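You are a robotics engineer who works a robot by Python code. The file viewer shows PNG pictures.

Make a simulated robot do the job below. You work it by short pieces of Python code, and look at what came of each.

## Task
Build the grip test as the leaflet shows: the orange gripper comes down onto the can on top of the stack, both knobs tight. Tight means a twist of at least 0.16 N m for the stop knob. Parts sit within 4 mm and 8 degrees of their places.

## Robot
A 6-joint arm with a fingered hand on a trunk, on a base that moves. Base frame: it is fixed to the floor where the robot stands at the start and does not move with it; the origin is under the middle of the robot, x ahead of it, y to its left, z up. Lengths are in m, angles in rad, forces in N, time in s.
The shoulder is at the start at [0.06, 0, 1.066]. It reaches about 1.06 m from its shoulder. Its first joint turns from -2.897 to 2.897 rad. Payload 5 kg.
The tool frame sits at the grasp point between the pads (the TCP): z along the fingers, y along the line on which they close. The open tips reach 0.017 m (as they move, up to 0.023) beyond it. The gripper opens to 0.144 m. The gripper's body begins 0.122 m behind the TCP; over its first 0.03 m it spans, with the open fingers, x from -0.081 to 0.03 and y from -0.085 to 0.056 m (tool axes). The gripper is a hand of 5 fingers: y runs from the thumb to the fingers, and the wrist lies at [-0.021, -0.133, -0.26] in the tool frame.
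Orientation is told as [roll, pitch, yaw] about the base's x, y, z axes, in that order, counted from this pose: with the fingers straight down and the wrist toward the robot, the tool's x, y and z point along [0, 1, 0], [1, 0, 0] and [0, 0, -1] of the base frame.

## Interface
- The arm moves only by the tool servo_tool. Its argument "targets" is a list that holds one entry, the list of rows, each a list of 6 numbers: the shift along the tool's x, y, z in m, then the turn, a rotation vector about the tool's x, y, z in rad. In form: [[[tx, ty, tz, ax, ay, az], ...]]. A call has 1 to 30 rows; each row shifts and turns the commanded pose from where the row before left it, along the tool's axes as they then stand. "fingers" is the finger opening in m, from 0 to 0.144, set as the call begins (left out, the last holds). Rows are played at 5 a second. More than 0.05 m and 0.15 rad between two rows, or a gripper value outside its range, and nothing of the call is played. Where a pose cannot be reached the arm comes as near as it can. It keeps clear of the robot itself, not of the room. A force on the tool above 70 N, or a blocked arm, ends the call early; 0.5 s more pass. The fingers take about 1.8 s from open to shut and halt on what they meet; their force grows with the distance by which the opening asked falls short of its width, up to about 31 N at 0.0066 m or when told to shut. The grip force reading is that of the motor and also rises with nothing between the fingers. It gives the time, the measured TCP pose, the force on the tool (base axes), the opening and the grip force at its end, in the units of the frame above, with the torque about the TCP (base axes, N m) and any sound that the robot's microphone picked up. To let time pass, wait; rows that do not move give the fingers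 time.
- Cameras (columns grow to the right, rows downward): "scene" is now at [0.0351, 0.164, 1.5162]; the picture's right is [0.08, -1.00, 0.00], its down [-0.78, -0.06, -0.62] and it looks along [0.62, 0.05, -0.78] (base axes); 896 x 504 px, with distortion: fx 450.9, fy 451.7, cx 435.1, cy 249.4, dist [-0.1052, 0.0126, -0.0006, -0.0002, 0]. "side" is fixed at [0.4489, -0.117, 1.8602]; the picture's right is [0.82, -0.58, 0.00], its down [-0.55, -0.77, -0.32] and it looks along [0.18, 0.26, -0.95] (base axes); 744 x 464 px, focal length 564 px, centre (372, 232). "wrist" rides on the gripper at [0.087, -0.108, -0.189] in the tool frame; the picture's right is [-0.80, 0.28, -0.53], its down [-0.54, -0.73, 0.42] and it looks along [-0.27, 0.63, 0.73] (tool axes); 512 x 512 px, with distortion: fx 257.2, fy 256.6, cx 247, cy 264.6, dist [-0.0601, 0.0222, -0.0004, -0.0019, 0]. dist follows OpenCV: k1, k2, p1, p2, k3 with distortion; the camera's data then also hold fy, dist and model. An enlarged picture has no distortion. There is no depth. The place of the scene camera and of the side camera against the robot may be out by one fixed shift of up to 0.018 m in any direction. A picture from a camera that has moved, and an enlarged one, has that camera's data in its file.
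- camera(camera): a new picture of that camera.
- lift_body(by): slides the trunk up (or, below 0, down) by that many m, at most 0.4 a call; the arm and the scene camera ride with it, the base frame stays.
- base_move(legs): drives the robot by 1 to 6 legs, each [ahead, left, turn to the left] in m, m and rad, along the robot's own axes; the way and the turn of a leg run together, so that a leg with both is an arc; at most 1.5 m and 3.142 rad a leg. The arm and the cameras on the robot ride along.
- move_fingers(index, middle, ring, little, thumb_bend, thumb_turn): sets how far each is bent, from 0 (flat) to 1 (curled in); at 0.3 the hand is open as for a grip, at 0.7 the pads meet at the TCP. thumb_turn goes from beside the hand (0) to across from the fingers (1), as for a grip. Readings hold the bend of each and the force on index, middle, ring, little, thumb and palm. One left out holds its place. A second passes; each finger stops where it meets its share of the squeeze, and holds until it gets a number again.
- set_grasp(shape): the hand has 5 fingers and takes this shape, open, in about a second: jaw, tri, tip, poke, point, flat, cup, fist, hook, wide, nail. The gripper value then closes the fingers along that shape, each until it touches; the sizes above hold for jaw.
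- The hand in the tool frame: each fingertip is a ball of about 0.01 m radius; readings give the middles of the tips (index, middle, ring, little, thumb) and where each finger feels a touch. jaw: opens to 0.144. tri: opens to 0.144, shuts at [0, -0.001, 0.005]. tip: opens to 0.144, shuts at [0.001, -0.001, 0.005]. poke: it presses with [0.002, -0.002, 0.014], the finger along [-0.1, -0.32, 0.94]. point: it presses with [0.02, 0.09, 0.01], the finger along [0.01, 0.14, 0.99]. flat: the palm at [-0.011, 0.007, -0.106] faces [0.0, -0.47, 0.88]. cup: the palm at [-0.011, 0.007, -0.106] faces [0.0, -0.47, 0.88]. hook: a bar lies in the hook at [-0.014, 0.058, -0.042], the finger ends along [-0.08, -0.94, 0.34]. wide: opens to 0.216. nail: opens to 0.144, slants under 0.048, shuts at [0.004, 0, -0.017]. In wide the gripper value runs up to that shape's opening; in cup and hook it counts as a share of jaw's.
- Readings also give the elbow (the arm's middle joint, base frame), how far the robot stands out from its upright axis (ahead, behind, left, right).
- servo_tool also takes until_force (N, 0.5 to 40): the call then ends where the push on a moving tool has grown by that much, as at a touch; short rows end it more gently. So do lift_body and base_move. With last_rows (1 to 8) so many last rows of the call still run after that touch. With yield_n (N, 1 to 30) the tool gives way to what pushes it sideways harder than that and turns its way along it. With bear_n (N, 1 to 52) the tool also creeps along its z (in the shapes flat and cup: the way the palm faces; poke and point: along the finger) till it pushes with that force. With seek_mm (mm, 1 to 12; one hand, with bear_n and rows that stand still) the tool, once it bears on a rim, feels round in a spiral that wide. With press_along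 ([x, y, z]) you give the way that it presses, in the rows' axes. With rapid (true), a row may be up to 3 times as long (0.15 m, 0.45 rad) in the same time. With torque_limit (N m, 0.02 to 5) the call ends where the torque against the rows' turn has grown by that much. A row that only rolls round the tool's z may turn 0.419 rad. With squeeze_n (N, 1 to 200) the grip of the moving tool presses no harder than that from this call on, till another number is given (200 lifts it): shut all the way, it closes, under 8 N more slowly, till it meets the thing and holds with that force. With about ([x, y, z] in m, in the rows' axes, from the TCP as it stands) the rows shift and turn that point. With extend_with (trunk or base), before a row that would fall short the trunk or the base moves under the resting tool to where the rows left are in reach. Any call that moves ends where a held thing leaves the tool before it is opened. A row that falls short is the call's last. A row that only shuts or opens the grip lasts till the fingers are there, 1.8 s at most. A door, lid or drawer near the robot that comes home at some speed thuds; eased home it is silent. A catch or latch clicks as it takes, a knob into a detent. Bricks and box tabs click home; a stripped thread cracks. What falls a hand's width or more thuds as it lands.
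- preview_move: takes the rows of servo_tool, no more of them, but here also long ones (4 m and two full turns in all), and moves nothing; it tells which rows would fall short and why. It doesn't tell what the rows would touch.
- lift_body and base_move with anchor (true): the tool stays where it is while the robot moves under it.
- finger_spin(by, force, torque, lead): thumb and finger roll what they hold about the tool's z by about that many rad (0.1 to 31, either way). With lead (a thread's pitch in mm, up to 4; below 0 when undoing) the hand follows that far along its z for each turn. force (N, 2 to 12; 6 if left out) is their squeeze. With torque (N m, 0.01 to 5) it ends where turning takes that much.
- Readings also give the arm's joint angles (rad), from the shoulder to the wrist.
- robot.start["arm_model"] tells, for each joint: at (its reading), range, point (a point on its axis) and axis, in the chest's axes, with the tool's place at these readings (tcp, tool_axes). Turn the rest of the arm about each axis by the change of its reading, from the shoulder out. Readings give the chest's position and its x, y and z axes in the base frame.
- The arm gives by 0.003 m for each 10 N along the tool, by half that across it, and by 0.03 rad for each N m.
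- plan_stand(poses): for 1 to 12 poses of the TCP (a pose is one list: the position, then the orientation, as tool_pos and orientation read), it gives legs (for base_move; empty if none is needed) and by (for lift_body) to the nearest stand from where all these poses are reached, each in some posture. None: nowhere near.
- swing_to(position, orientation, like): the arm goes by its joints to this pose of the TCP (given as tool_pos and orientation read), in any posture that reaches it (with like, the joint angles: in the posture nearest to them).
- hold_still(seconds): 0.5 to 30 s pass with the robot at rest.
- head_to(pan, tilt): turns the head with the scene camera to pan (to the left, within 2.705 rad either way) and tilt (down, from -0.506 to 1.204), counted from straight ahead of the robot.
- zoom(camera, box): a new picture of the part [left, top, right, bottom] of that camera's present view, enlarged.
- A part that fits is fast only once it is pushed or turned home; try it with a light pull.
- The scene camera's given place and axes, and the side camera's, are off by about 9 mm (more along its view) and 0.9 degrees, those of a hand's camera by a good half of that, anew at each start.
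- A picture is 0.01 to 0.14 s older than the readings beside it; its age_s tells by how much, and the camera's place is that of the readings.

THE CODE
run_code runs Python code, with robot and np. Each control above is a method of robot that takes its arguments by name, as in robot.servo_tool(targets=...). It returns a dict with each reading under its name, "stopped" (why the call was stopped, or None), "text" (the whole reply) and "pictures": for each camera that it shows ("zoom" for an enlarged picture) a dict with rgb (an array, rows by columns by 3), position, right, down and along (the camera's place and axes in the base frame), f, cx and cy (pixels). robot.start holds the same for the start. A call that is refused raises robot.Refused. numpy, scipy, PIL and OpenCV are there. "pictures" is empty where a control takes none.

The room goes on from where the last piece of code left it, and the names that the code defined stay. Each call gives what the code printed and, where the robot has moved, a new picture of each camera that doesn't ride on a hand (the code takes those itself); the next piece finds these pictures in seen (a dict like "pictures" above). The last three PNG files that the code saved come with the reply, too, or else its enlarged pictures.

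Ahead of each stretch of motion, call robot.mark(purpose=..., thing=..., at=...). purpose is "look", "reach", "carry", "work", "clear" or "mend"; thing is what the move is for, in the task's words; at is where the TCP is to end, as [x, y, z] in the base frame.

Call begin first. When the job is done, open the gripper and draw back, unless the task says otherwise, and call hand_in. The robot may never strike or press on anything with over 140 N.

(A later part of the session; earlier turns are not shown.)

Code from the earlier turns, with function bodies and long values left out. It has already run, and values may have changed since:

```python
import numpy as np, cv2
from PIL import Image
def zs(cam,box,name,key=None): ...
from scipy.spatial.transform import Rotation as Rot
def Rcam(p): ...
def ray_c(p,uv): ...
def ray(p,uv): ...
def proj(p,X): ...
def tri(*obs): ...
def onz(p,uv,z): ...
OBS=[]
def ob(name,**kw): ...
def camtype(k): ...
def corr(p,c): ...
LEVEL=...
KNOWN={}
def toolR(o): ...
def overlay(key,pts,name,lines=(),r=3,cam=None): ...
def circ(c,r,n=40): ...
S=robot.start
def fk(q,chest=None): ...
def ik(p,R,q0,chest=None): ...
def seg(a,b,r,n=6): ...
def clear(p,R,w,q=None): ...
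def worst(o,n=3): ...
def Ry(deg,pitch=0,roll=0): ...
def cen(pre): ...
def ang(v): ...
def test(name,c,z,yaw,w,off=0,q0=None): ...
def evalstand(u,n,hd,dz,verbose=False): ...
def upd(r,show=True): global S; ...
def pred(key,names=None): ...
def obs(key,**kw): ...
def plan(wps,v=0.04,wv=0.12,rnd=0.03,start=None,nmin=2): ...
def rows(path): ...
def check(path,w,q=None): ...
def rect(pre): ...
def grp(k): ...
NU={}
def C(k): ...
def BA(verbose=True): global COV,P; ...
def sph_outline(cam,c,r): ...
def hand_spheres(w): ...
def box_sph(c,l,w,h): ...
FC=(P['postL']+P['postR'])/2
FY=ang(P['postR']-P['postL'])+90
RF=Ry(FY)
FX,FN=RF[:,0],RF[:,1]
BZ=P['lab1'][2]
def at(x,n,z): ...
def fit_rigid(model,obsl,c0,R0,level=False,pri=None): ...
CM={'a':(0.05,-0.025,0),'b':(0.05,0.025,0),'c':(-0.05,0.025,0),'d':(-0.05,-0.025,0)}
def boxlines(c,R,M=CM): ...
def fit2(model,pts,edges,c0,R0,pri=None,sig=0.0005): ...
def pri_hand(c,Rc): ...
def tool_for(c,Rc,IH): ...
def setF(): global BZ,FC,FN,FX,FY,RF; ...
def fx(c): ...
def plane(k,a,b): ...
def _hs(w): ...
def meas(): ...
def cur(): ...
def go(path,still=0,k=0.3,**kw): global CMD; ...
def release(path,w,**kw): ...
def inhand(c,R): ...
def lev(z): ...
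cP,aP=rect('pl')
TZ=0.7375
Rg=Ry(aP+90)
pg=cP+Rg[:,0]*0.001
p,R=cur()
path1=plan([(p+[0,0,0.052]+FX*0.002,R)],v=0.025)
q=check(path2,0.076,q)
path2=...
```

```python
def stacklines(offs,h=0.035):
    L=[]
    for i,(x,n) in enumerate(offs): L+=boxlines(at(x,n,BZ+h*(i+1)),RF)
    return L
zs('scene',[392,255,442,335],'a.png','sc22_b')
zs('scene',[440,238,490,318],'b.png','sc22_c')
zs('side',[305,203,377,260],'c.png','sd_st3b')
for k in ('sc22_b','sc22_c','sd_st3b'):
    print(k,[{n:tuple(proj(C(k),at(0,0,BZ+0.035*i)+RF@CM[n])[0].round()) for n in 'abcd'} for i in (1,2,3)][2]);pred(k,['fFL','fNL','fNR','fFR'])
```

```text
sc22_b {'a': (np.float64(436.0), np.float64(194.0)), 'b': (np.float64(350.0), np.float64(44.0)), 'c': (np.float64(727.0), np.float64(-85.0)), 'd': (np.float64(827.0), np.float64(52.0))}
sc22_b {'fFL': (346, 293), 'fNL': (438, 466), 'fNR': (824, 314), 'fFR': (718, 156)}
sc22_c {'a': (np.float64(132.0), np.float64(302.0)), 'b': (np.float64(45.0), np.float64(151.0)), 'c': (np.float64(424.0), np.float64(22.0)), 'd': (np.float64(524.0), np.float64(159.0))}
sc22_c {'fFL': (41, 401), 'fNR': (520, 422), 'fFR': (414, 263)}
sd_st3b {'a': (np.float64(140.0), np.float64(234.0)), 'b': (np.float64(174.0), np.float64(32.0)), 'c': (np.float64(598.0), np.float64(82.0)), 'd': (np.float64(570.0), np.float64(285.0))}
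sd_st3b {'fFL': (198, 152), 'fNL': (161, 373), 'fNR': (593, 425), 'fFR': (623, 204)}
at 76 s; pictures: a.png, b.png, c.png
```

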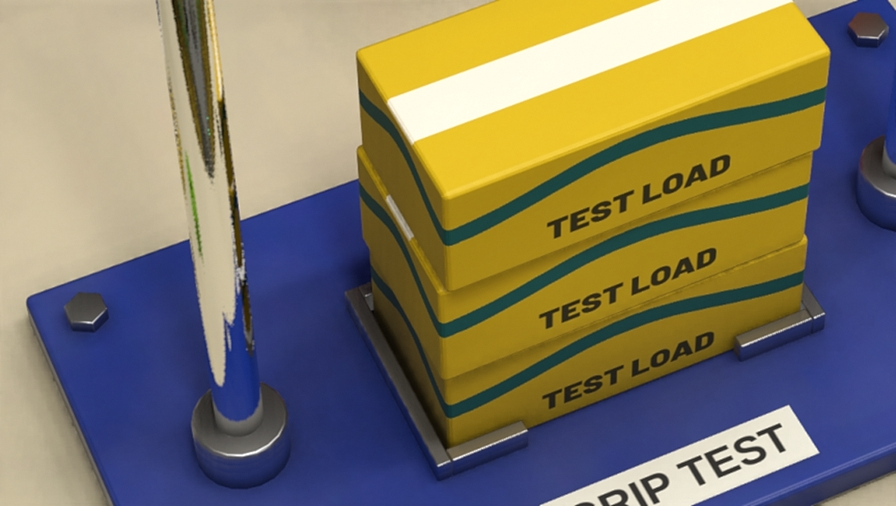

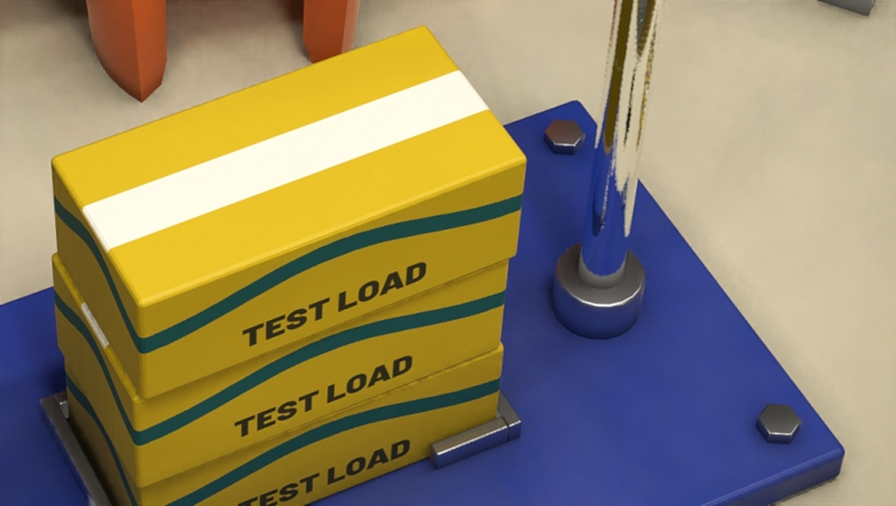

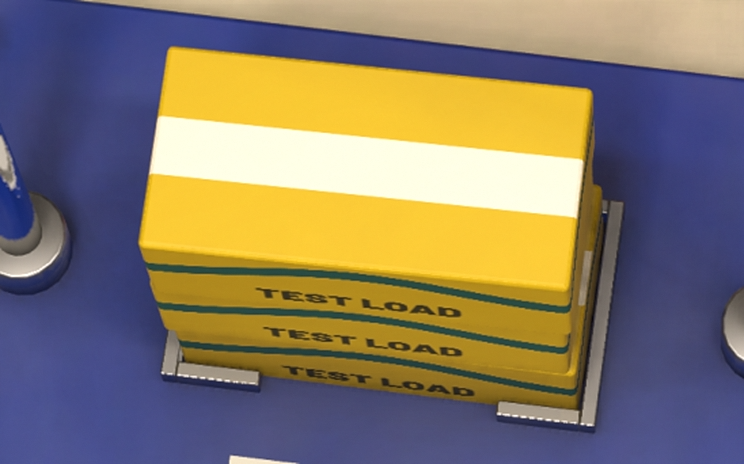

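```python
def rectify(key,n=-0.025,x=(0.06,-0.06),z=(0.115,-0.005),res=0.0001):
    cam=C(key);xs=np.arange(x[0],x[1],-res);zz=np.arange(z[0],z[1],-res)
    X,Zz=np.meshgrid(xs,zz);W=np.r_[FC[:2],BZ]+X[...,None]*FX+n*FN+Zz[...,None]*np.array([0,0,1.])
    c=(W-cam['position'])@Rcam(cam);u=c[...,0]/c[...,2]*cam['f']+cam['cx'];v=c[...,1]/c[...,2]*cam['f']+cam['cy']
    return cv2.remap(cam['rgb'],u.astype('f4'),v.astype('f4'),cv2.INTER_CUBIC),xs,zz
out={}
ims=[]
for k in ('sc22_b','sd_st3b'):
    im,xs,zz=rectify(k);ims.append(im);g=im[...,0].astype('f4');g=g-cv2.GaussianBlur(g,(0,0),40)
    r0=int((0.115-0.0185)/0.0001);r1=int((0.115-0.003)/0.0001)
    for name,(c0,c1) in (('L',(330,600)),('R',(600,860))):
        T=g[r0:r1,c0:c1];res=[]
        for i in (0,1,2):
            ra=r0-350*i-90;ra=max(ra,0);sub=g[ra:r1-350*i+90 if r1-350*i+90<g.shape[0] else None,c0-60:c1+60]
            m=cv2.matchTemplate(sub,T,cv2.TM_CCOEFF_NORMED);_,mx,_,loc=cv2.minMaxLoc(m)
            uv=proj(C(k),np.r_[FC[:2],BZ]+FX*xs[c0-60+loc[0]+(c1-c0)//2]-0.025*FN+[0,0,zz[ra+loc[1]+(r1-r0)//2]])[0]
            out[(k,name,i)]=uv;res.append(round(mx,2))
        print(k,name,res)
for name in 'LR':
    for i in range(3):
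        X,e=tri((C('sc22_b'),out[('sc22_b',name,i)]),(C('sd_st3b'),out[('sd_st3b',name,i)]));print(name,i,fx(X).round(1),e)
Image.fromarray(np.hstack(ims)).resize((1200,600)).save('a.png')
```

```text
sc22_b L [1.0, 0.98, 0.97]
sc22_b R [1.0, 0.98, 0.97]
sd_st3b L [1.0, 0.95, 0.92]
sd_st3b R [1.0, 0.96, 0.94]
L 0 [ 13.5 -25.   10.8] [0.0, 0.0]
L 1 [ 15.  -26.2  46.9] [0.0, 0.0]
L 2 [ 13.7 -27.6  83. ] [0.0, 0.0]
R 0 [-13.  -25.   10.8] [0.0, 0.0]
R 1 [-11.5 -25.9  46.9] [0.0, 0.0]
R 2 [-12.8 -27.1  83.1] [0.1, 0.1]
at 76 s; pictures: a.png
```

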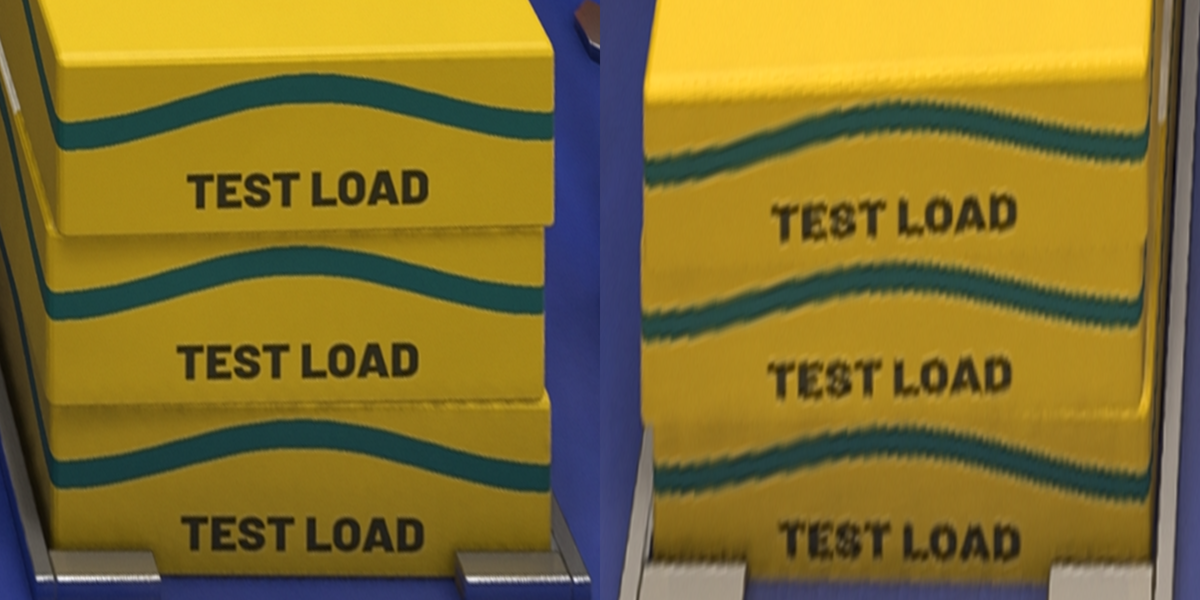

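```python
for k in 'ABCD': CM[k]=(CM[k][0],CM[k][1],0.036)
cP,aP=rect('pl');Rg=Ry(aP+90);pg=cP+Rg[:,0]*0.001;pg[2]=TZ+0.0158
path=plan([(pg+[0,0,0.008],Rg),(pg-[0,0,0.006],Rg)],v=0.005,rnd=0.003)
go(path,until_force=2.5,fingers=0.070);print(S['fingertips'],S.get('touch'))
zs('wrist',[110,220,320,430],'a.png','w23_a')
zs('scene',[490,175,580,245],'b.png','sc23_a');
```

```text
{'t': 78.6, 'stopped': "stopped in row 8: the force on the tool changed by as much as was asked; the commanded pose now lies on the row's line, as far along as the tool got", 'tool_pos': [0.8806, 0.1284, 0.7572], 'orientation': [0.0, -0.002, 1.497], 'ft_force': [-0.1, 1.2, 1.1], 'ft_torque': [0.05, 0.03, 0.03], 'width': 0.0701, 'gripper_force': 0.1, 'finger forces': [0.6, 0.2, 0.0, 0.0, 0.5, 0.0], 'joint angles': [-0.188, 0.846, 0.0, 1.005, 0.278, 1.41, -1.939], 'chest position': [0.1483, -0.1369, 0.8886]}
pos err mm [ 0.7 -0.3  9.9] rot err deg [ 0.11 -0.01 -0.02]
[[0.0122, 0.0453, 0.0063], [-0.0116, 0.0452, 0.0056], [-0.0356, -0.0097, -0.0781], [-0.0523, -0.0106, -0.0876], [-0.0001, -0.0459, 0.0036]] [[0.0173, 0.0473, 0.0172], None, None, None, [0.0061, -0.0521, 0.0168]]
at 79 s; pictures: scene, side, a.png, b.png
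```

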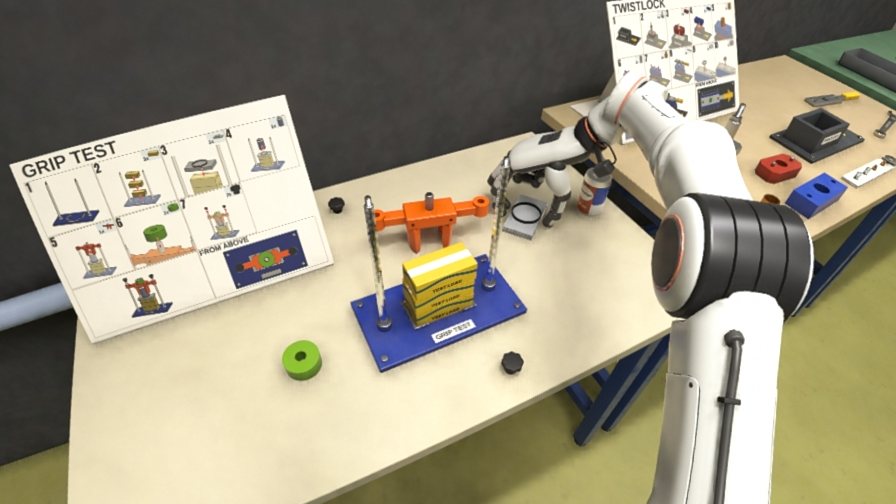

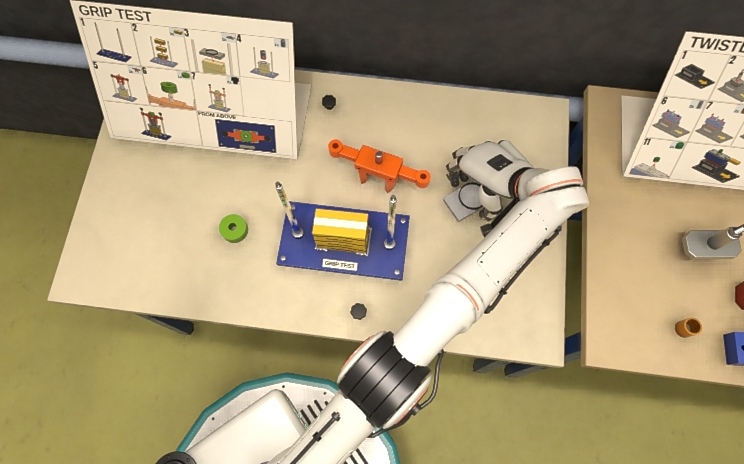

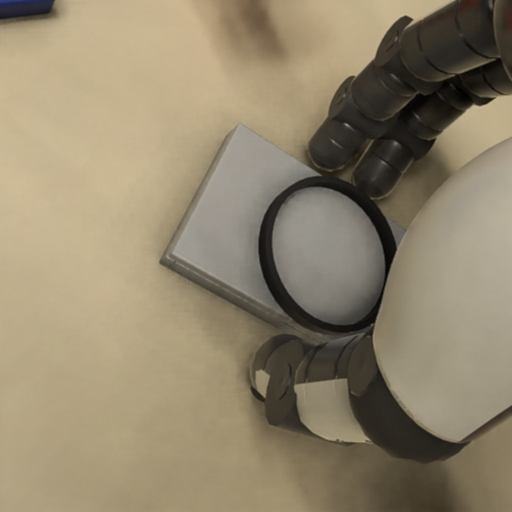

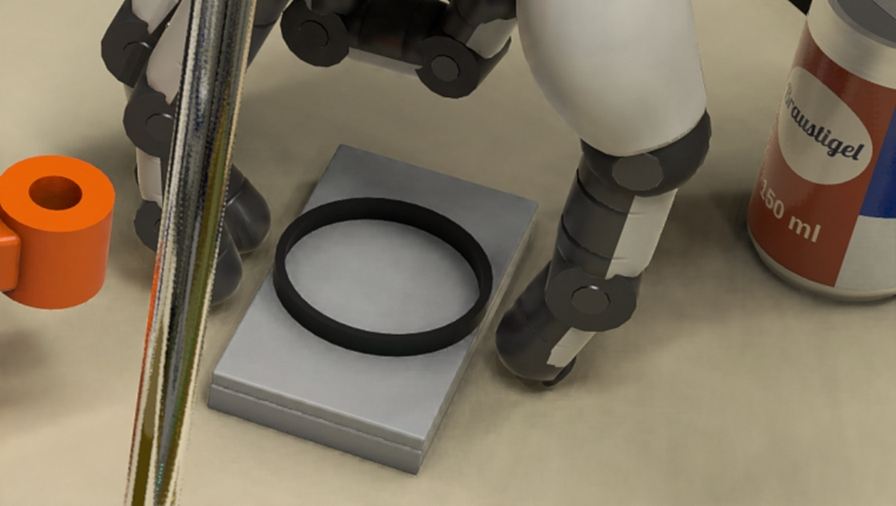

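```python
KNOWN['cR1']=(np.array([0.894,-0.018,0.776]),np.array([0.05,0.05,0.0008]))
BA(['pl3','tabNR','lab1','postL','can','green','knobF','pin']);setF();CH=P['cR1'][2];TZ=CH-0.036
upd(robot.servo_tool(targets=[[[0]*6]*3],fingers=0.046,squeeze_n=16,bear_n=3));print(S['fingertips'],S.get('touch'),S.get('mean force'))
CMD=meas()
zs('wrist',[110,220,320,430],'a.png','w24_a')
zs('scene',[490,175,580,245],'b.png','sc24_a');
```

```text
cost 92.0715674083075 n 260
{'scene': array([ 0.0069, -0.0034, -0.0016, -0.006 ,  0.0051, -0.0021]), 'side': array([ 0.0033, -0.0041, -0.0013, -0.0002, -0.0047,  0.0019]), 'wrist': array([ 0.0012, -0.0032, -0.0063,  0.0115,  0.0005, -0.0001])}
wrist sd [0.0008 0.0008 0.0009 0.0018 0.0016 0.0019]
big [('cR4', 'sd_right', np.float64(2.8)), ('cM4', 'w0_right', np.float64(2.9)), ('cM3', 'sc1_right', np.float64(2.6)), ('cR4', 'sc4_cM', np.float64(3.1))]
pl3 [0.8247 0.1034 0.7532] [0.0006 0.0006 0.001 ]
tabNR [ 0.808  -0.2473  0.7406] [0.0023 0.0015 0.0027]
lab1 [0.5483 0.1977 0.754 ] [0.0007 0.0006 0.0012]
postL [0.5359 0.2726 1.0167] [0.0008 0.0007 0.0012]
can [0.9633 0.0125 0.8279] [0.0009 0.0007 0.0012]
green [0.4326 0.3608 0.7655] [0.0011 0.0011 0.0019]
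knobF [0.7605 0.4913 0.7653] [0.0012 0.0011 0.0014]
pin [0.7473 0.2825 0.859 ] [0.001  0.0008 0.0014]
FC [0.6055 0.2085 1.0167] 47.359068440749844 0.7539588947121498
{'t': 80.3, 'stopped': None, 'tool_pos': [0.8803, 0.1288, 0.7574], 'orientation': [0.002, -0.002, 1.497], 'ft_force': [-0.2, 0.7, 3.3], 'ft_torque': [-0.01, 0.02, 0.01], 'width': 0.055, 'gripper_force': 16.1, 'finger forces': [8.8, 6.9, 0.0, 0.0, 15.7, 0.0], 'joint angles': [-0.188, 0.846, 0.0, 1.004, 0.276, 1.412, -1.939], 'chest position': [0.1481, -0.1369, 0.8886]}
[[0.0118, 0.0374, 0.0058], [-0.0134, 0.0379, 0.0052], [-0.0359, -0.0092, -0.0919], [-0.0522, -0.0094, -0.0986], [-0.0004, -0.0383, 0.0037]] [[0.0132, 0.0315, 0.0079], [-0.0128, 0.0304, 0.0048], None, None, [0.0005, -0.0311, 0.0061]] [-0.64, 0.23, 3.38]
at 80 s; pictures: scene, side, a.png, b.png
```

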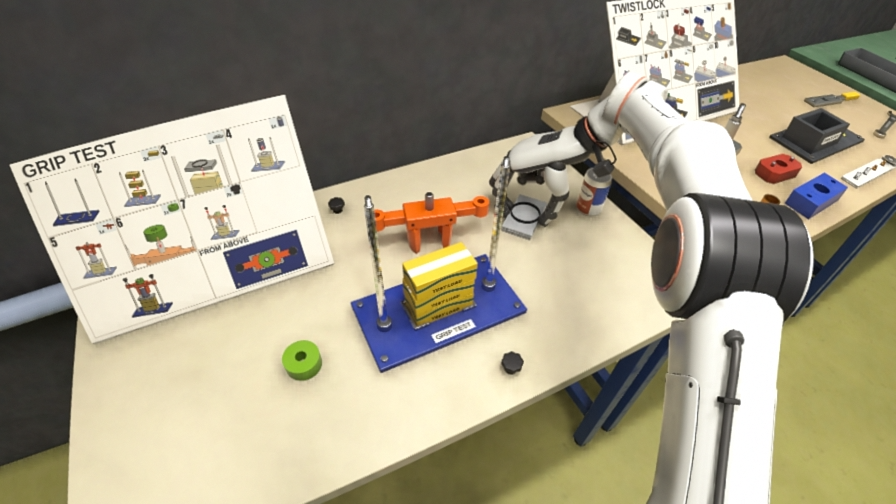

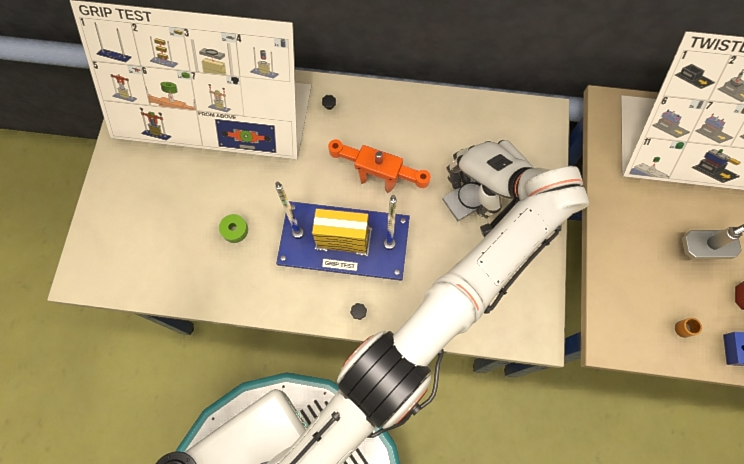

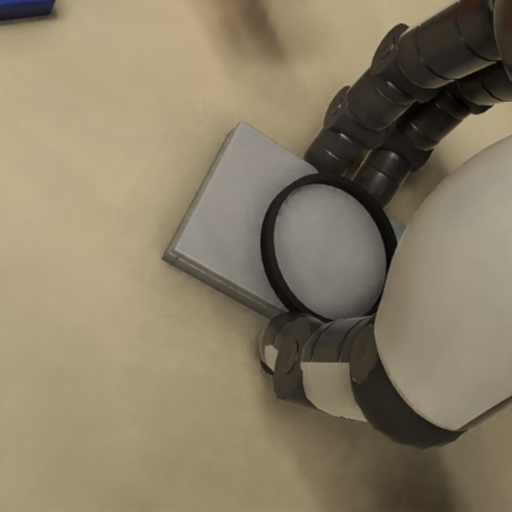

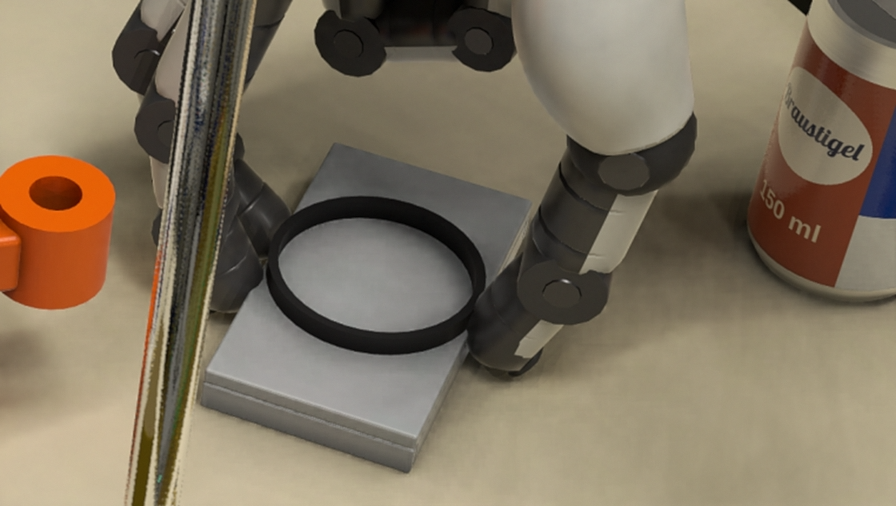

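```python
p,R=cur()
robot.mark(purpose='carry',thing='grey plate',at=at(0,0,BZ+0.108+0.009).tolist())
go(plan([(p+[0,0,0.03],R)],v=0.012),still=2);print(S['fingertips'],S.get('touch'),S.get('mean force'))
zs('wrist',[110,220,320,430],'a.png','w25_a')
zs('scene',[490,165,580,235],'b.png','sc25_a');
```

```text
{'t': 81.9, 'stopped': None, 'tool_pos': [0.8803, 0.1287, 0.7851], 'orientation': [0.0, 0.0, 1.497], 'ft_force': [-0.6, -0.8, -1.1], 'ft_torque': [0.0, 0.01, -0.01], 'width': 0.0543, 'gripper_force': 16.5, 'finger forces': [7.1, 6.6, 0.0, 0.0, 13.8, 0.0], 'joint angles': [-0.19, 0.827, 0.0, 0.963, 0.241, 1.466, -1.922], 'chest position': [0.1484, -0.1369, 0.8886]}
pos err mm [ 0.  -0.1 -2.3] rot err deg [-0.12 -0.11 -0.  ]
[[0.0118, 0.0374, 0.0058], [-0.0134, 0.0379, 0.0052], [-0.035, -0.0063, -0.0927], [-0.053, -0.0077, -0.1008], [-0.0004, -0.0383, 0.0037]] [[0.0119, 0.0318, 0.0058], [-0.0134, 0.031, 0.0051], None, None, [-0.0003, -0.0291, 0.0044]] [0.09, -0.25, -1.17]
at 82 s; pictures: scene, side, a.png, b.png
```

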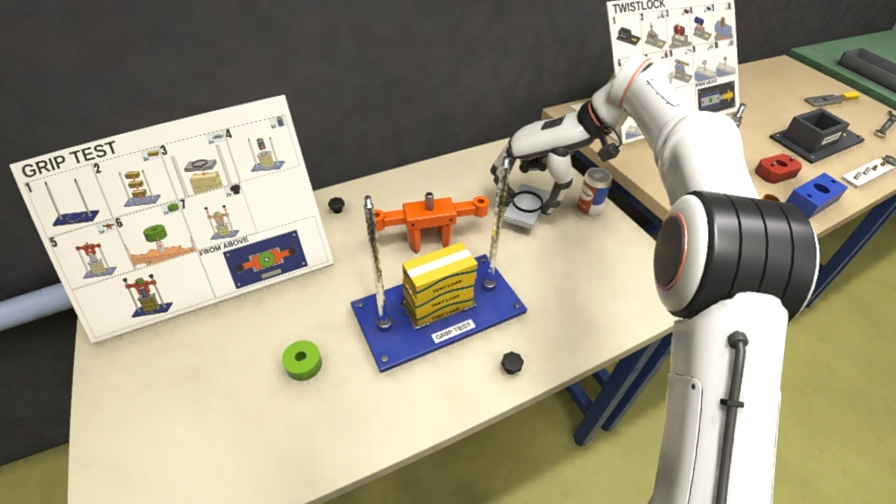

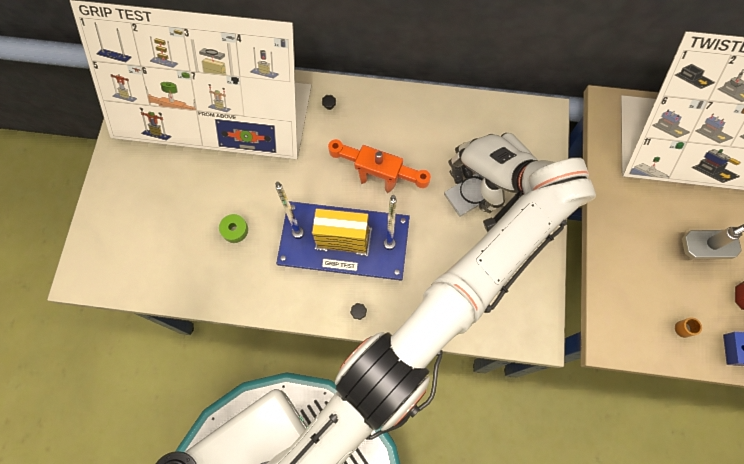

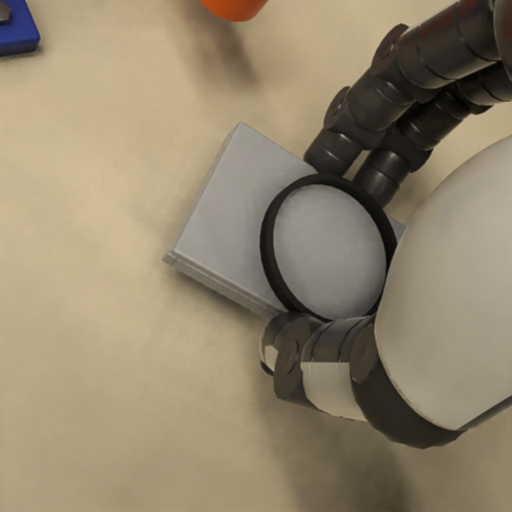

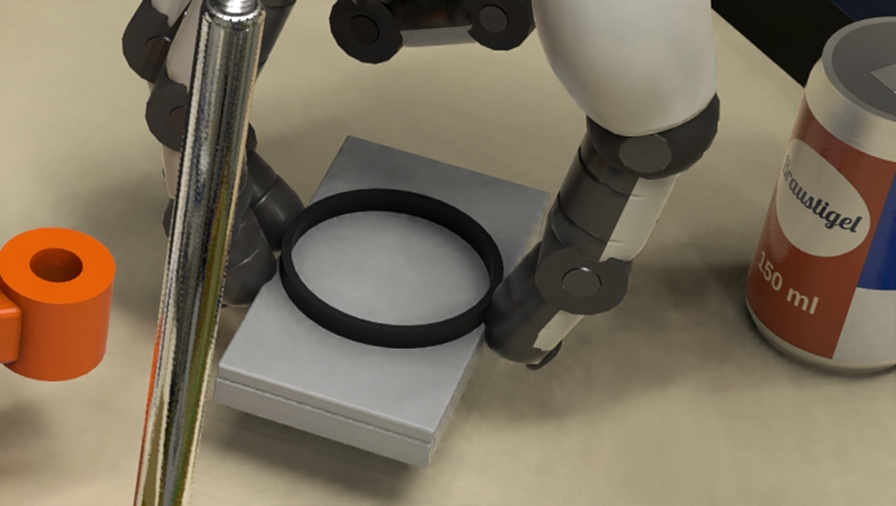

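```python
PM={'a':(0.0548,-0.0293,0),'b':(0.0548,0.0293,0),'c':(-0.0548,0.0293,0),'d':(-0.0548,-0.0293,0)}
PM.update({k.upper():(v[0],v[1],0.0125) for k,v in list(PM.items())})
p,R=cur()
c,Rc=fit2(PM,[('b','w25_a',(241,122)),('a','w25_a',(172,250)),('A','w25_a',(163,259)),('b','sc25_a',(218,365)),('a','sc25_a',(434,433)),('A','sc25_a',(427,468)),('c','sc25_a',(349,136)),('d','sc25_a',(550,192))],[(('b','c'),'w25_a',(404,226))],p+[0,0,-0.004],R)
IH=inhand(c,Rc)
HELD=box_sph(IH[0]+[0,0,0.006],0.11,0.0585,0.0125)
c3,Rc3=fit2(CM,[('a','sd_st3b',(138,247)),('b','sd_st3b',(167,45)),('c','sd_st3b',(594,89)),('d','sd_st3b',(571,292)),('a','sc22_c',(137,304)),('b','sc22_c',(50,156)),('c','sc22_c',(425,24)),('d','sc22_c',(528,158))],[],at(0,0,BZ+0.108),RF,lev(BZ+0.108));print(fx(c3),ang(Rc3[:,1])-FY)
pt,Rt=tool_for(c3+[0,0,0.0125+0.008],Ry(ang(Rc3[:,1])),IH)
path=plan([(p+[0,0,0.06]+FX*0.01,R),(at(-0.19,0.135,0.905),Ry(75)),(at(-0.08,0.125,0.915),Ry(58)),(at(0.006,0.07,0.91),Rt),(pt+[0,0,0.008]+FX*0.003+FN*0.012,Rt),(pt,Rt)],v=0.026,wv=0.08,rnd=0.04)
check(path,0.055);print([worst(clear(a,b,0.055),1)[0] for a,b in path])
print([fx(a).round() for a,b in path[-8:]])
```

```text
fit rms 0.88 sd mm [0.3 0.2 0.4] deg [0.5 0.3 0.2]
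in hand mm [0.3 1.8 2.6] deg [-0.3  -0.09 -0.23]
fit rms 0.65 sd mm [0.3 0.2 0.4] deg [0.1 0.1 0.2]
[  0.298   -3.2521 107.6455] 0.8797617518781493
rows 20 clear [('palm-postR', 8), ('fing-postR', 18), ('held-postL', 27), ('held-postR', 31)] ikerr 0.0 minbend 0.72 maxdq 0.14 qend [-0.62 -0.12  0.    2.03  0.04  0.72 -0.55]
[('cam-postR', 139), ('cam-postR', 138), ('cam-postR', 135), ('cam-postR', 130), ('cam-postR', 120), ('cam-postR', 105), ('cam-postR', 92), ('cam-postR', 81), ('cam-postR', 72), ('cam-postR', 70), ('thumb-postR', 57), ('thumb-postR', 47), ('thumb-postR', 41), ('thumb-postR', 41), ('palm-postR', 40), ('palm-postR', 36), ('palm-postR', 31), ('palm-postR', 21), ('palm-postR', 12), ('palm-postR', 8), ('palm-postR', 8)]
[array([-45., 102., 159.]), array([-24.,  89., 158.]), array([ -7.,  74., 156.]), array([  3.,  56., 152.]), array([  4.,  33., 146.]), array([  2.,  13., 139.]), array([  1.,   0., 133.]), array([ -0.,  -5., 131.])]
at 82 s; pictures: none, as the robot has not moved
```

```python
go(path);print(S['fingertips'],S.get('touch'))
zs('wrist',[110,220,320,430],'a.png','w26_a')
zs('scene',[385,222,505,312],'b.png','sc26_a')
p,R=cur();c,Rc=p+R@IH[0],R@IH[1]
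print([proj(C('w26_a'),c+Rc@PM[k])[0].round() for k in 'abA'],{k:proj(C('sc26_a'),c+Rc@PM[k])[0].round() for k in 'abcdABD'})
print({k:proj(C('sc26_a'),c3+Rc3@CM[k])[0].round() for k in 'ABD'},{k:proj(C('w26_a'),c3+Rc3@CM[k])[0].round() for k in 'aA'});pred('sc26_a');pred('w26_a')
```

```text
{'t': 86.6, 'stopped': None, 'tool_pos': [0.6016, 0.2038, 0.8824], 'orientation': [-0.004, 0.007, 0.837], 'ft_force': [-0.4, 0.2, -1.1], 'ft_torque': [0.02, 0.0, 0.0], 'width': 0.0545, 'gripper_force': 15.1, 'finger forces': [7.1, 6.7, 0.0, 0.1, 13.8, 0.1], 'joint angles': [-0.621, -0.122, 0.0, 2.032, 0.037, 0.712, -0.541], 'chest position': [0.1465, -0.1375, 0.8889]}
pos err mm [-0.5 -0.9 -2.3] rot err deg [-0.29 -0.17 -0.05]
[[0.0118, 0.0374, 0.0058], [-0.0134, 0.0379, 0.0052], [-0.035, -0.0063, -0.0927], [-0.053, -0.0077, -0.1008], [-0.0004, -0.0383, 0.0037]] [[0.0119, 0.0311, 0.0061], [-0.0133, 0.0314, 0.0053], None, None, [-0.0008, -0.0287, 0.0036]]
[array([172., 247.]), array([239., 119.]), array([160., 257.])] {'a': array([278., 330.]), 'b': array([183., 172.]), 'c': array([556.,  42.]), 'd': array([667., 184.]), 'A': array([279., 363.]), 'B': array([185., 205.]), 'D': array([663., 217.])}
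{'A': array([293., 449.]), 'B': array([215., 317.]), 'D': array([626., 320.])} {'a': array([171., 257.]), 'A': array([140., 278.])}
sc26_a {'bFR': (665, 210), 'bNR': (855, 464), 'dotL': (270, 17), 'fFL': (202, 446), 'fFR': (532, 324), 'fNR': (627, 464), 'pl4': (774, 30), 'cN4': (825, 193), 's3a': (288, 360), 's3b': (210, 230), 's3c': (543, 111), 's3d': (635, 231)}
w26_a {'bFL': (73, 109), 'bFR': (397, 309), 'bNR': (349, 504), 'dotL': (359, 97), 'dotR': (433, 174), 'fFL': (150, 205), 'fFR': (310, 300), 'fNL': (90, 305), 'fNR': (274, 402), 'lab1': (104, 359), 'lab2': (225, 421), 'lab3': (212, 455), 'lab4': (85, 393), 'pin': (458, 83), 'pl4': (492, 285), 'cN1': (511, 391), 'cN4': (453, 379), 's3a': (171, 255), 's3b': (224, 152), 's3c': (407, 266), 's3d': (382, 373)}
at 87 s; pictures: scene, side, a.png, b.png
```

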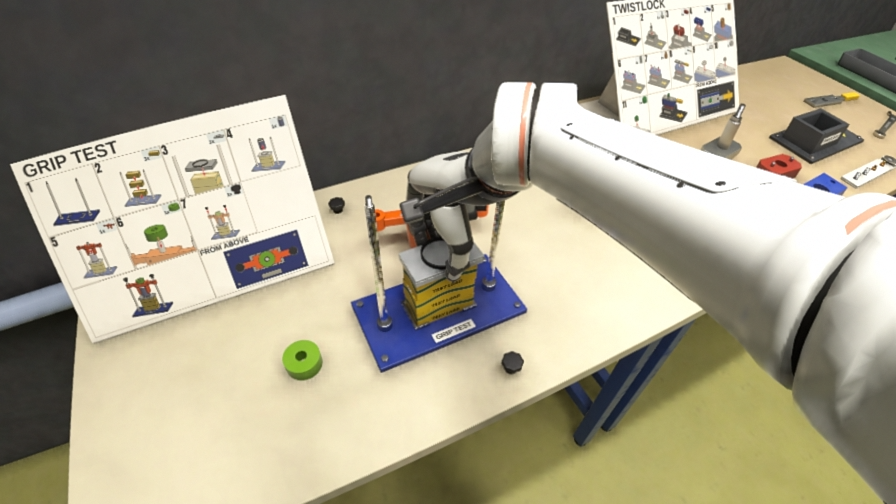

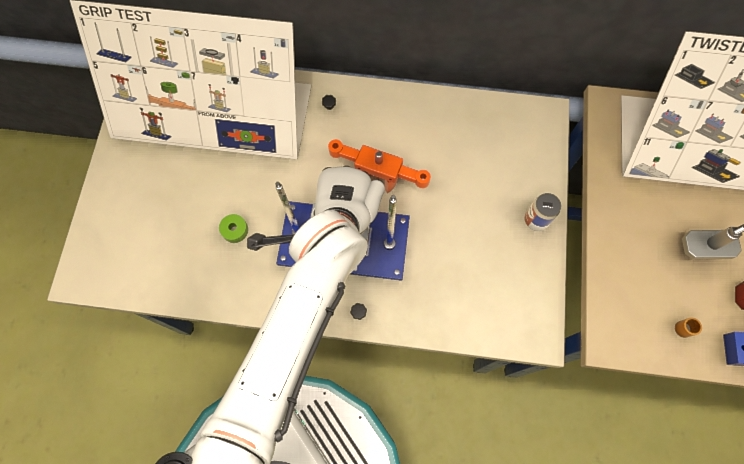

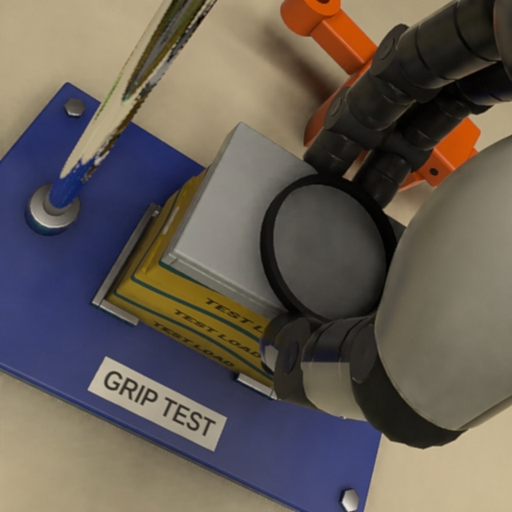

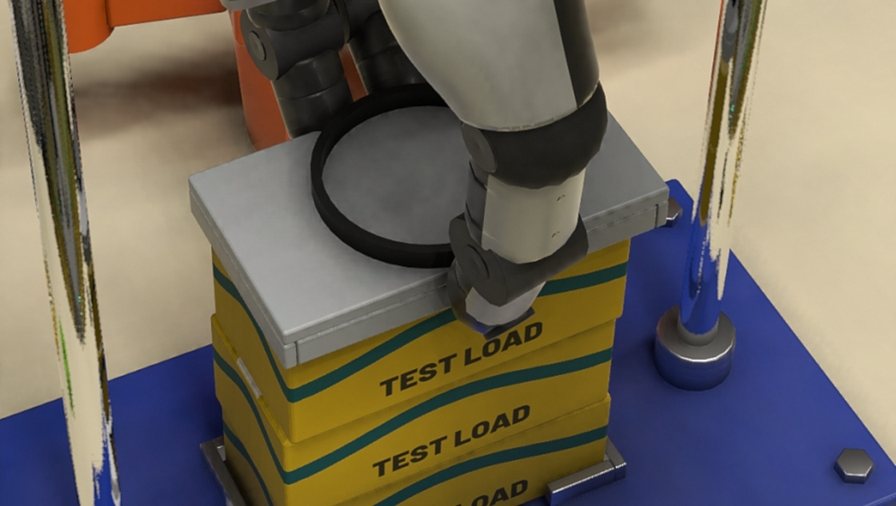

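```python
obs('w26_a',bFL=(74,107),bNR=(350,499),fFL=(152,203),fNL=(92,302),lab1=(106,356),lab2=(227,418),lab3=(215,451),lab4=(88,390),dotR=(434,171))
obs('sc26_a',bNR=(854,463),fFL=(201,445),fNR=(626,463))
BA([]);setF()
c3,Rc3=fit2(CM,[('a','sd_st3b',(138,247)),('b','sd_st3b',(167,45)),('c','sd_st3b',(594,89)),('d','sd_st3b',(571,292)),('a','sc22_c',(137,304)),('b','sc22_c',(50,156)),('c','sc22_c',(425,24)),('d','sc22_c',(528,158)),('A','sc26_a',(292,447)),('D','sc26_a',(624,318))],[],at(0,0,BZ+0.108),RF,lev(BZ+0.108));print(fx(c3),ang(Rc3[:,1])-FY)
c,Rc=fit2(PM,[('b','w26_a',(241,122)),('a','w26_a',(171,250)),('A','w26_a',(162,259)),('b','sc26_a',(188,177)),('B','sc26_a',(191,211)),('a','sc26_a',(283,336)),('A','sc26_a',(285,370)),('d','sc26_a',(670,188)),('D','sc26_a',(666,223))],[(('b','c'),'w26_a',(404,226)),(('c','d'),'sc26_a',(610,113))],c,Rc)
IH=inhand(c,Rc);print(fx(c),np.degrees(Rot.from_matrix(Rc3.T@Rc).as_rotvec()))
```

```text
cost 94.25834017609432 n 272
{'scene': array([ 0.0064, -0.0035, -0.0016, -0.006 ,  0.0056, -0.0015]), 'side': array([ 0.0031, -0.0042, -0.0013, -0.    , -0.0046,  0.0026]), 'wrist': array([ 0.0011, -0.0033, -0.0064,  0.0108,  0.0006,  0.0008])}
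wrist sd [0.0008 0.0008 0.0009 0.0018 0.0016 0.0018]
big [('cR4', 'sd_right', np.float64(2.8)), ('cM4', 'w0_right', np.float64(2.9)), ('cM3', 'sc1_right', np.float64(2.5)), ('cR4', 'sc4_cM', np.float64(3.1))]
FC [0.6057 0.2088 1.0168] 47.31249726362764 0.7539688820027287
fit rms 0.61 sd mm [0.2 0.2 0.4] deg [0.1 0.1 0.2]
[  0.3145  -3.1808 107.6731] 0.8851911111270283
fit rms 0.58 sd mm [0.6 0.3 0.8] deg [0.5 0.6 0.3]
in hand mm [-0.8  1.4  4.8] deg [-0.94 -0.4  -0.22]
[ -0.9284  -4.3183 125.1835] [-0.618  -0.4464 -0.0172]
at 87 s; pictures: none, as the robot has not moved
```

```python
pt,Rt=tool_for(c3+[0,0,0.004],Ry(ang(Rc3[:,1])),IH)
path=plan([(pt+[0,0,0.0115],Rt),(pt-[0,0,0.004],Rt)],v=0.003,rnd=0.001)
go(path,until_force=3);print('dz to expected',(S['tool_pos'][2]-pt[2])*1000)
zs('wrist',[110,220,320,430],'a.png','w27_a')
zs('scene',[385,222,505,312],'b.png','sc27_a')
print({k:proj(C('sc27_a'),c3+[0,0,0.004]+Rc3@PM[k])[0].round() for k in 'abdABD'})
```

```text
{'t': 89.0, 'stopped': "stopped in row 9: the force on the tool changed by as much as was asked; the commanded pose now lies on the row's line, as far along as the tool got", 'tool_pos': [0.6013, 0.2078, 0.8687], 'orientation': [0.001, 0.013, 0.837], 'ft_force': [0.9, -0.5, 0.9], 'ft_torque': [0.05, -0.02, 0.01], 'width': 0.0545, 'gripper_force': 16.0, 'finger forces': [7.1, 6.8, 0.0, 0.0, 13.9, 0.0], 'joint angles': [-0.627, -0.103, 0.0, 2.047, 0.052, 0.681, -0.536], 'chest position': [0.1465, -0.1376, 0.8889]}
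pos err mm [-0.6  1.6  2.2] rot err deg [-0.09 -0.39 -0.02]
dz to expected -1.7958402944460161
{'a': array([279., 370.]), 'b': array([185., 213.]), 'd': array([661., 225.]), 'A': array([280., 401.]), 'B': array([187., 245.]), 'D': array([657., 257.])}
at 89 s; pictures: scene, side, a.png, b.png
```

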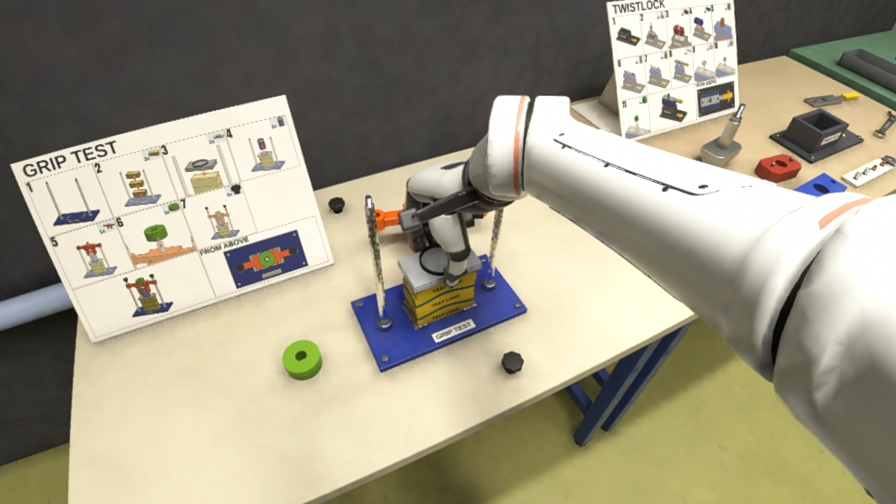

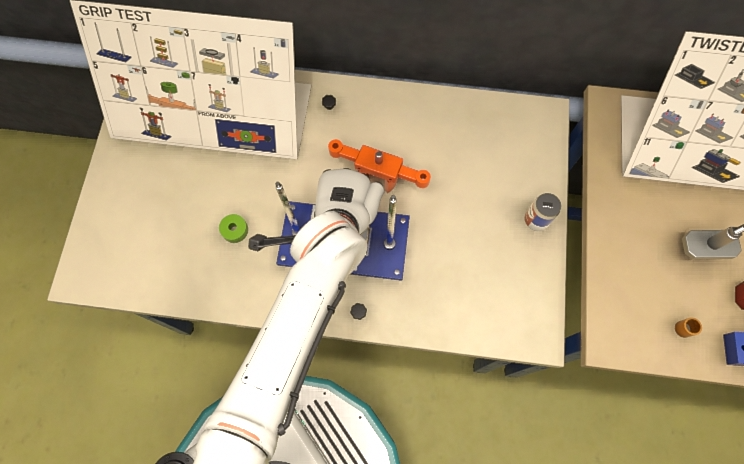

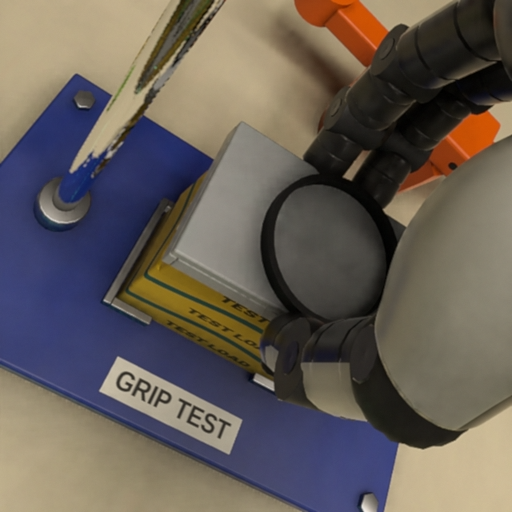

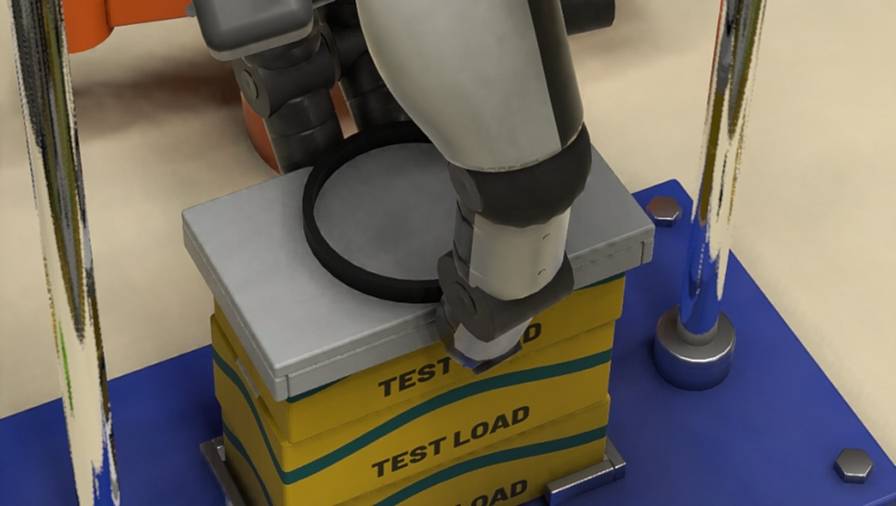

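```python
p,R=cur();d=FN*0.0033-FX*0.0009
path=[(p,R),(p+[0,0,0.0012],R),(p+[0,0,0.0015]+d*0.33,R),(p+[0,0,0.0015]+d*0.67,R),(p+[0,0,0.0012]+d,R),(p+d+[0,0,0.0003],R)]
go(path,still=2,k=0);print(S.get('mean force'))
zs('wrist',[110,220,320,430],'a.png','w28_a')
zs('scene',[385,222,505,312],'b.png','sc28_a')
print({k:proj(C('sc28_a'),at(0,0,BZ+0.112)+RF@PM[k])[0].round() for k in 'abdABD'},{k:proj(C('sc28_a'),at(0,0,BZ+0.108)+RF@CM[k])[0].round() for k in 'ABD'})
```

```text
{'t': 90.5, 'stopped': None, 'tool_pos': [0.6046, 0.2083, 0.8681], 'orientation': [0.001, 0.015, 0.837], 'ft_force': [-1.0, -0.2, -0.3], 'ft_torque': [0.0, 0.01, 0.03], 'width': 0.0541, 'gripper_force': 15.9, 'finger forces': [6.9, 6.4, 0.0, 0.1, 14.2, 0.0], 'joint angles': [-0.623, -0.094, 0.0, 2.037, 0.054, 0.686, -0.543], 'chest position': [0.1464, -0.1375, 0.8889]}
pos err mm [ 0.4 -1.3 -0.9] rot err deg [-0.09  0.08  0.  ]
[-1.05, -0.15, -0.4]
{'a': array([272., 358.]), 'b': array([182., 201.]), 'd': array([657., 218.]), 'A': array([273., 389.]), 'B': array([185., 233.]), 'D': array([653., 250.])} {'A': array([287., 437.]), 'B': array([212., 305.]), 'D': array([622., 312.])}
at 91 s; pictures: scene, side, a.png, b.png
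```

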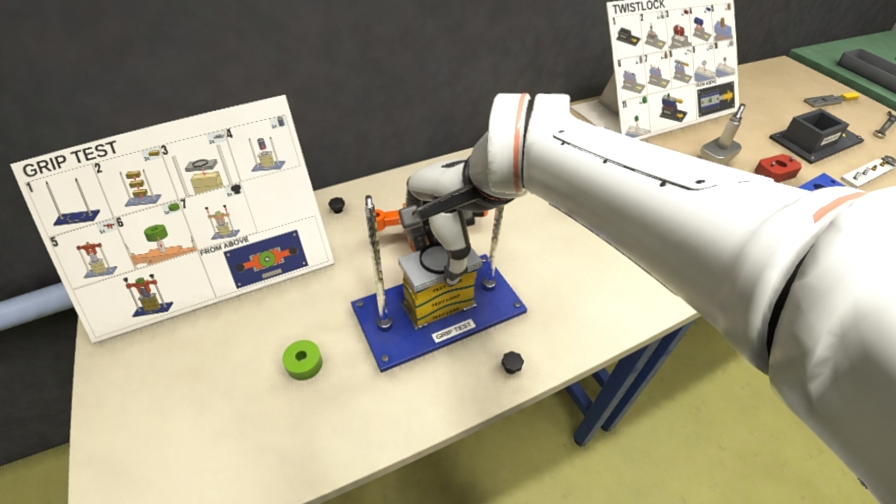

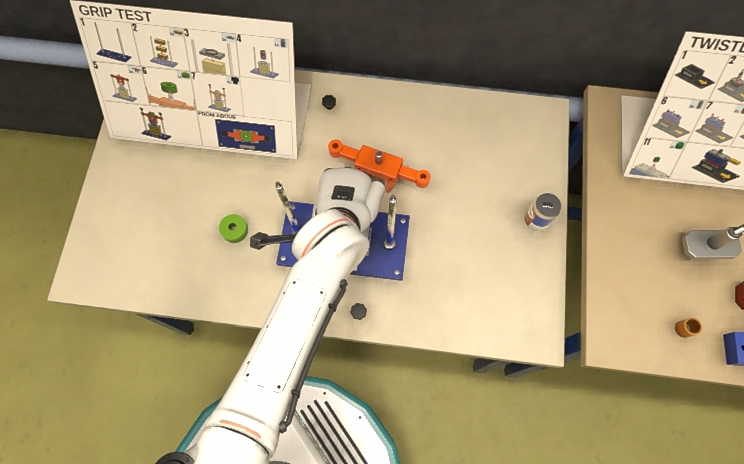

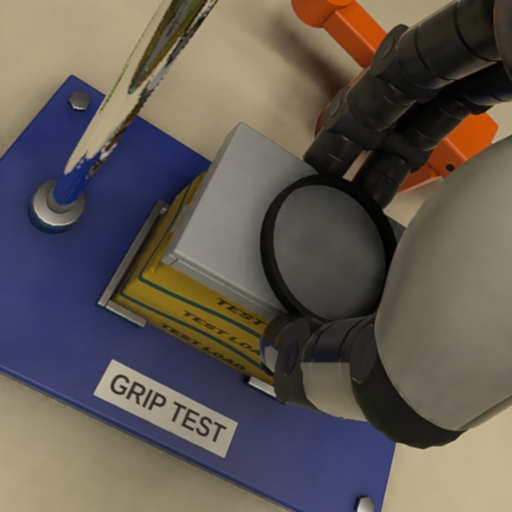

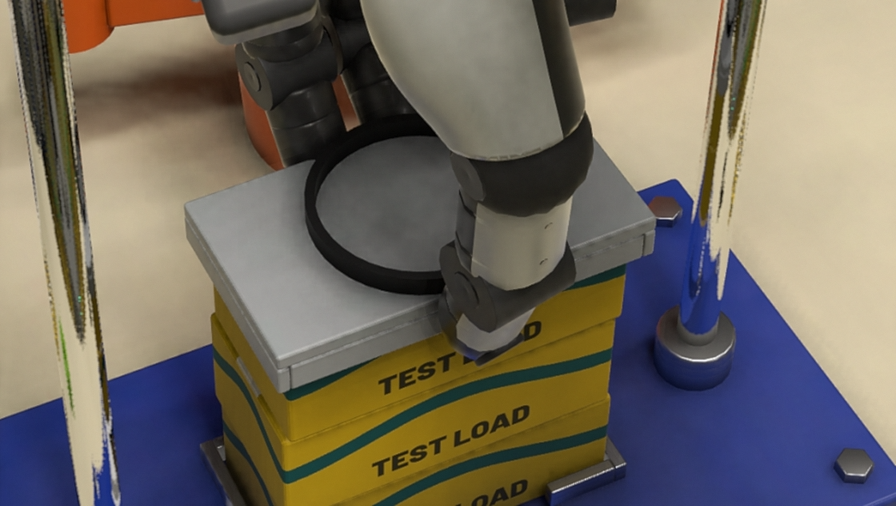

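```python
HELD=[]
Rg=Ry(47);pg=P['can']-[0,0,0.022];print(fx(pg))
p,R=cur()
path1=plan([(p+[0,0,0.04]+FX*0.004,R)],v=0.022)
robot.mark(purpose='clear',thing='grey plate',at=path1[-1][0].tolist())
check(path1,0.08)
release(path1,0.080)
path2=plan([(at(0.008,0.07,0.935),Rg),(at(-0.10,0.135,0.94),Rg),(pg+[0,0,0.10]+FX*0.02,Rg),(pg+[0,0,0.05],Rg)],v=0.042,rnd=0.04)
q=check(path2,0.08);check(plan([(pg,Rg)],start=path2[-1]),0.08,q);
robot.mark(purpose='reach',thing='can',at=pg.tolist())
go(path2)
zs('wrist',[110,220,320,430],'a.png','w29_a');pred('w29_a')
zs('scene',[385,222,505,312],'b.png','sc29_a');pred('sc29_a')
zs('side',[295,190,395,265],'c.png','sd_st4')
```

```text
[-396.0197   98.2279   51.8678]
rows 4 clear [('palm-postR', 9), ('fing-postR', 21), ('palm-postL', 53), ('fing-postL', 61)] ikerr 0.0 minbend 0.68 maxdq 0.04 qend [-0.64 -0.12  0.    1.96 -0.02  0.79 -0.52]
{'t': 92.9, 'stopped': None, 'tool_pos': [0.6003, 0.2104, 0.9077], 'orientation': [-0.001, 0.015, 0.837], 'ft_force': [-0.9, 0.3, 0.5], 'ft_torque': [0.01, 0.0, 0.0], 'width': 0.08, 'gripper_force': 0.1, 'finger forces': [0.0, 0.1, 0.0, 0.0, 0.1, 0.0], 'joint angles': [-0.634, -0.126, 0.0, 1.969, -0.016, 0.796, -0.522], 'chest position': [0.1465, -0.1375, 0.8889]}
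pos err mm [-1.  -1.9 -1.3] rot err deg [-0.16 -0.01  0.  ]
rows 16 clear [('palm-postR', 18), ('fing-postR', 24), ('thumb-postR', 41), ('palm-postL', 54)] ikerr 0.0 minbend 0.79 maxdq 0.12 qend [-0.06  0.76  0.    0.92  0.17  1.21 -1.27]
rows 4 clear [('cam-postR', 185), ('fore-postR', 213), ('wrist-postR', 259), ('palm-postR', 267)] ikerr 0.0 minbend 1.09 maxdq 0.05 qend [-0.06  0.77  0.    1.02  0.25  1.09 -1.3 ]
{'t': 96.6, 'stopped': None, 'tool_pos': [0.9644, 0.011, 0.8533], 'orientation': [0.007, 0.003, 0.82], 'ft_force': [0.4, -0.7, -0.1], 'ft_torque': [-0.05, -0.01, -0.03], 'width': 0.0804, 'gripper_force': 0.1, 'finger forces': [0.0, 0.0, 0.1, 0.0, 0.0, 0.0], 'joint angles': [-0.052, 0.756, 0.0, 0.918, 0.176, 1.218, -1.269], 'chest position': [0.1483, -0.1375, 0.8878]}
pos err mm [ 1.  -1.5 -2.5] rot err deg [ 0.15  0.41 -0.02]
w29_a {'cR1': (115, 415), 'can': (295, 264), 'pl1': (108, 59), 'pl2': (126, 158), 'tabFR': (419, 13)}
sc29_a {'bFR': (663, 210), 'bNR': (853, 465), 'dotL': (268, 18), 'fFL': (199, 447), 'fFR': (530, 325), 'fNR': (625, 465), 'pl4': (773, 30), 'cN4': (824, 194), 's3a': (285, 362), 's3b': (207, 232), 's3c': (541, 112), 's3d': (632, 232)}
at 97 s; pictures: scene, side, a.png, b.png, c.png
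```

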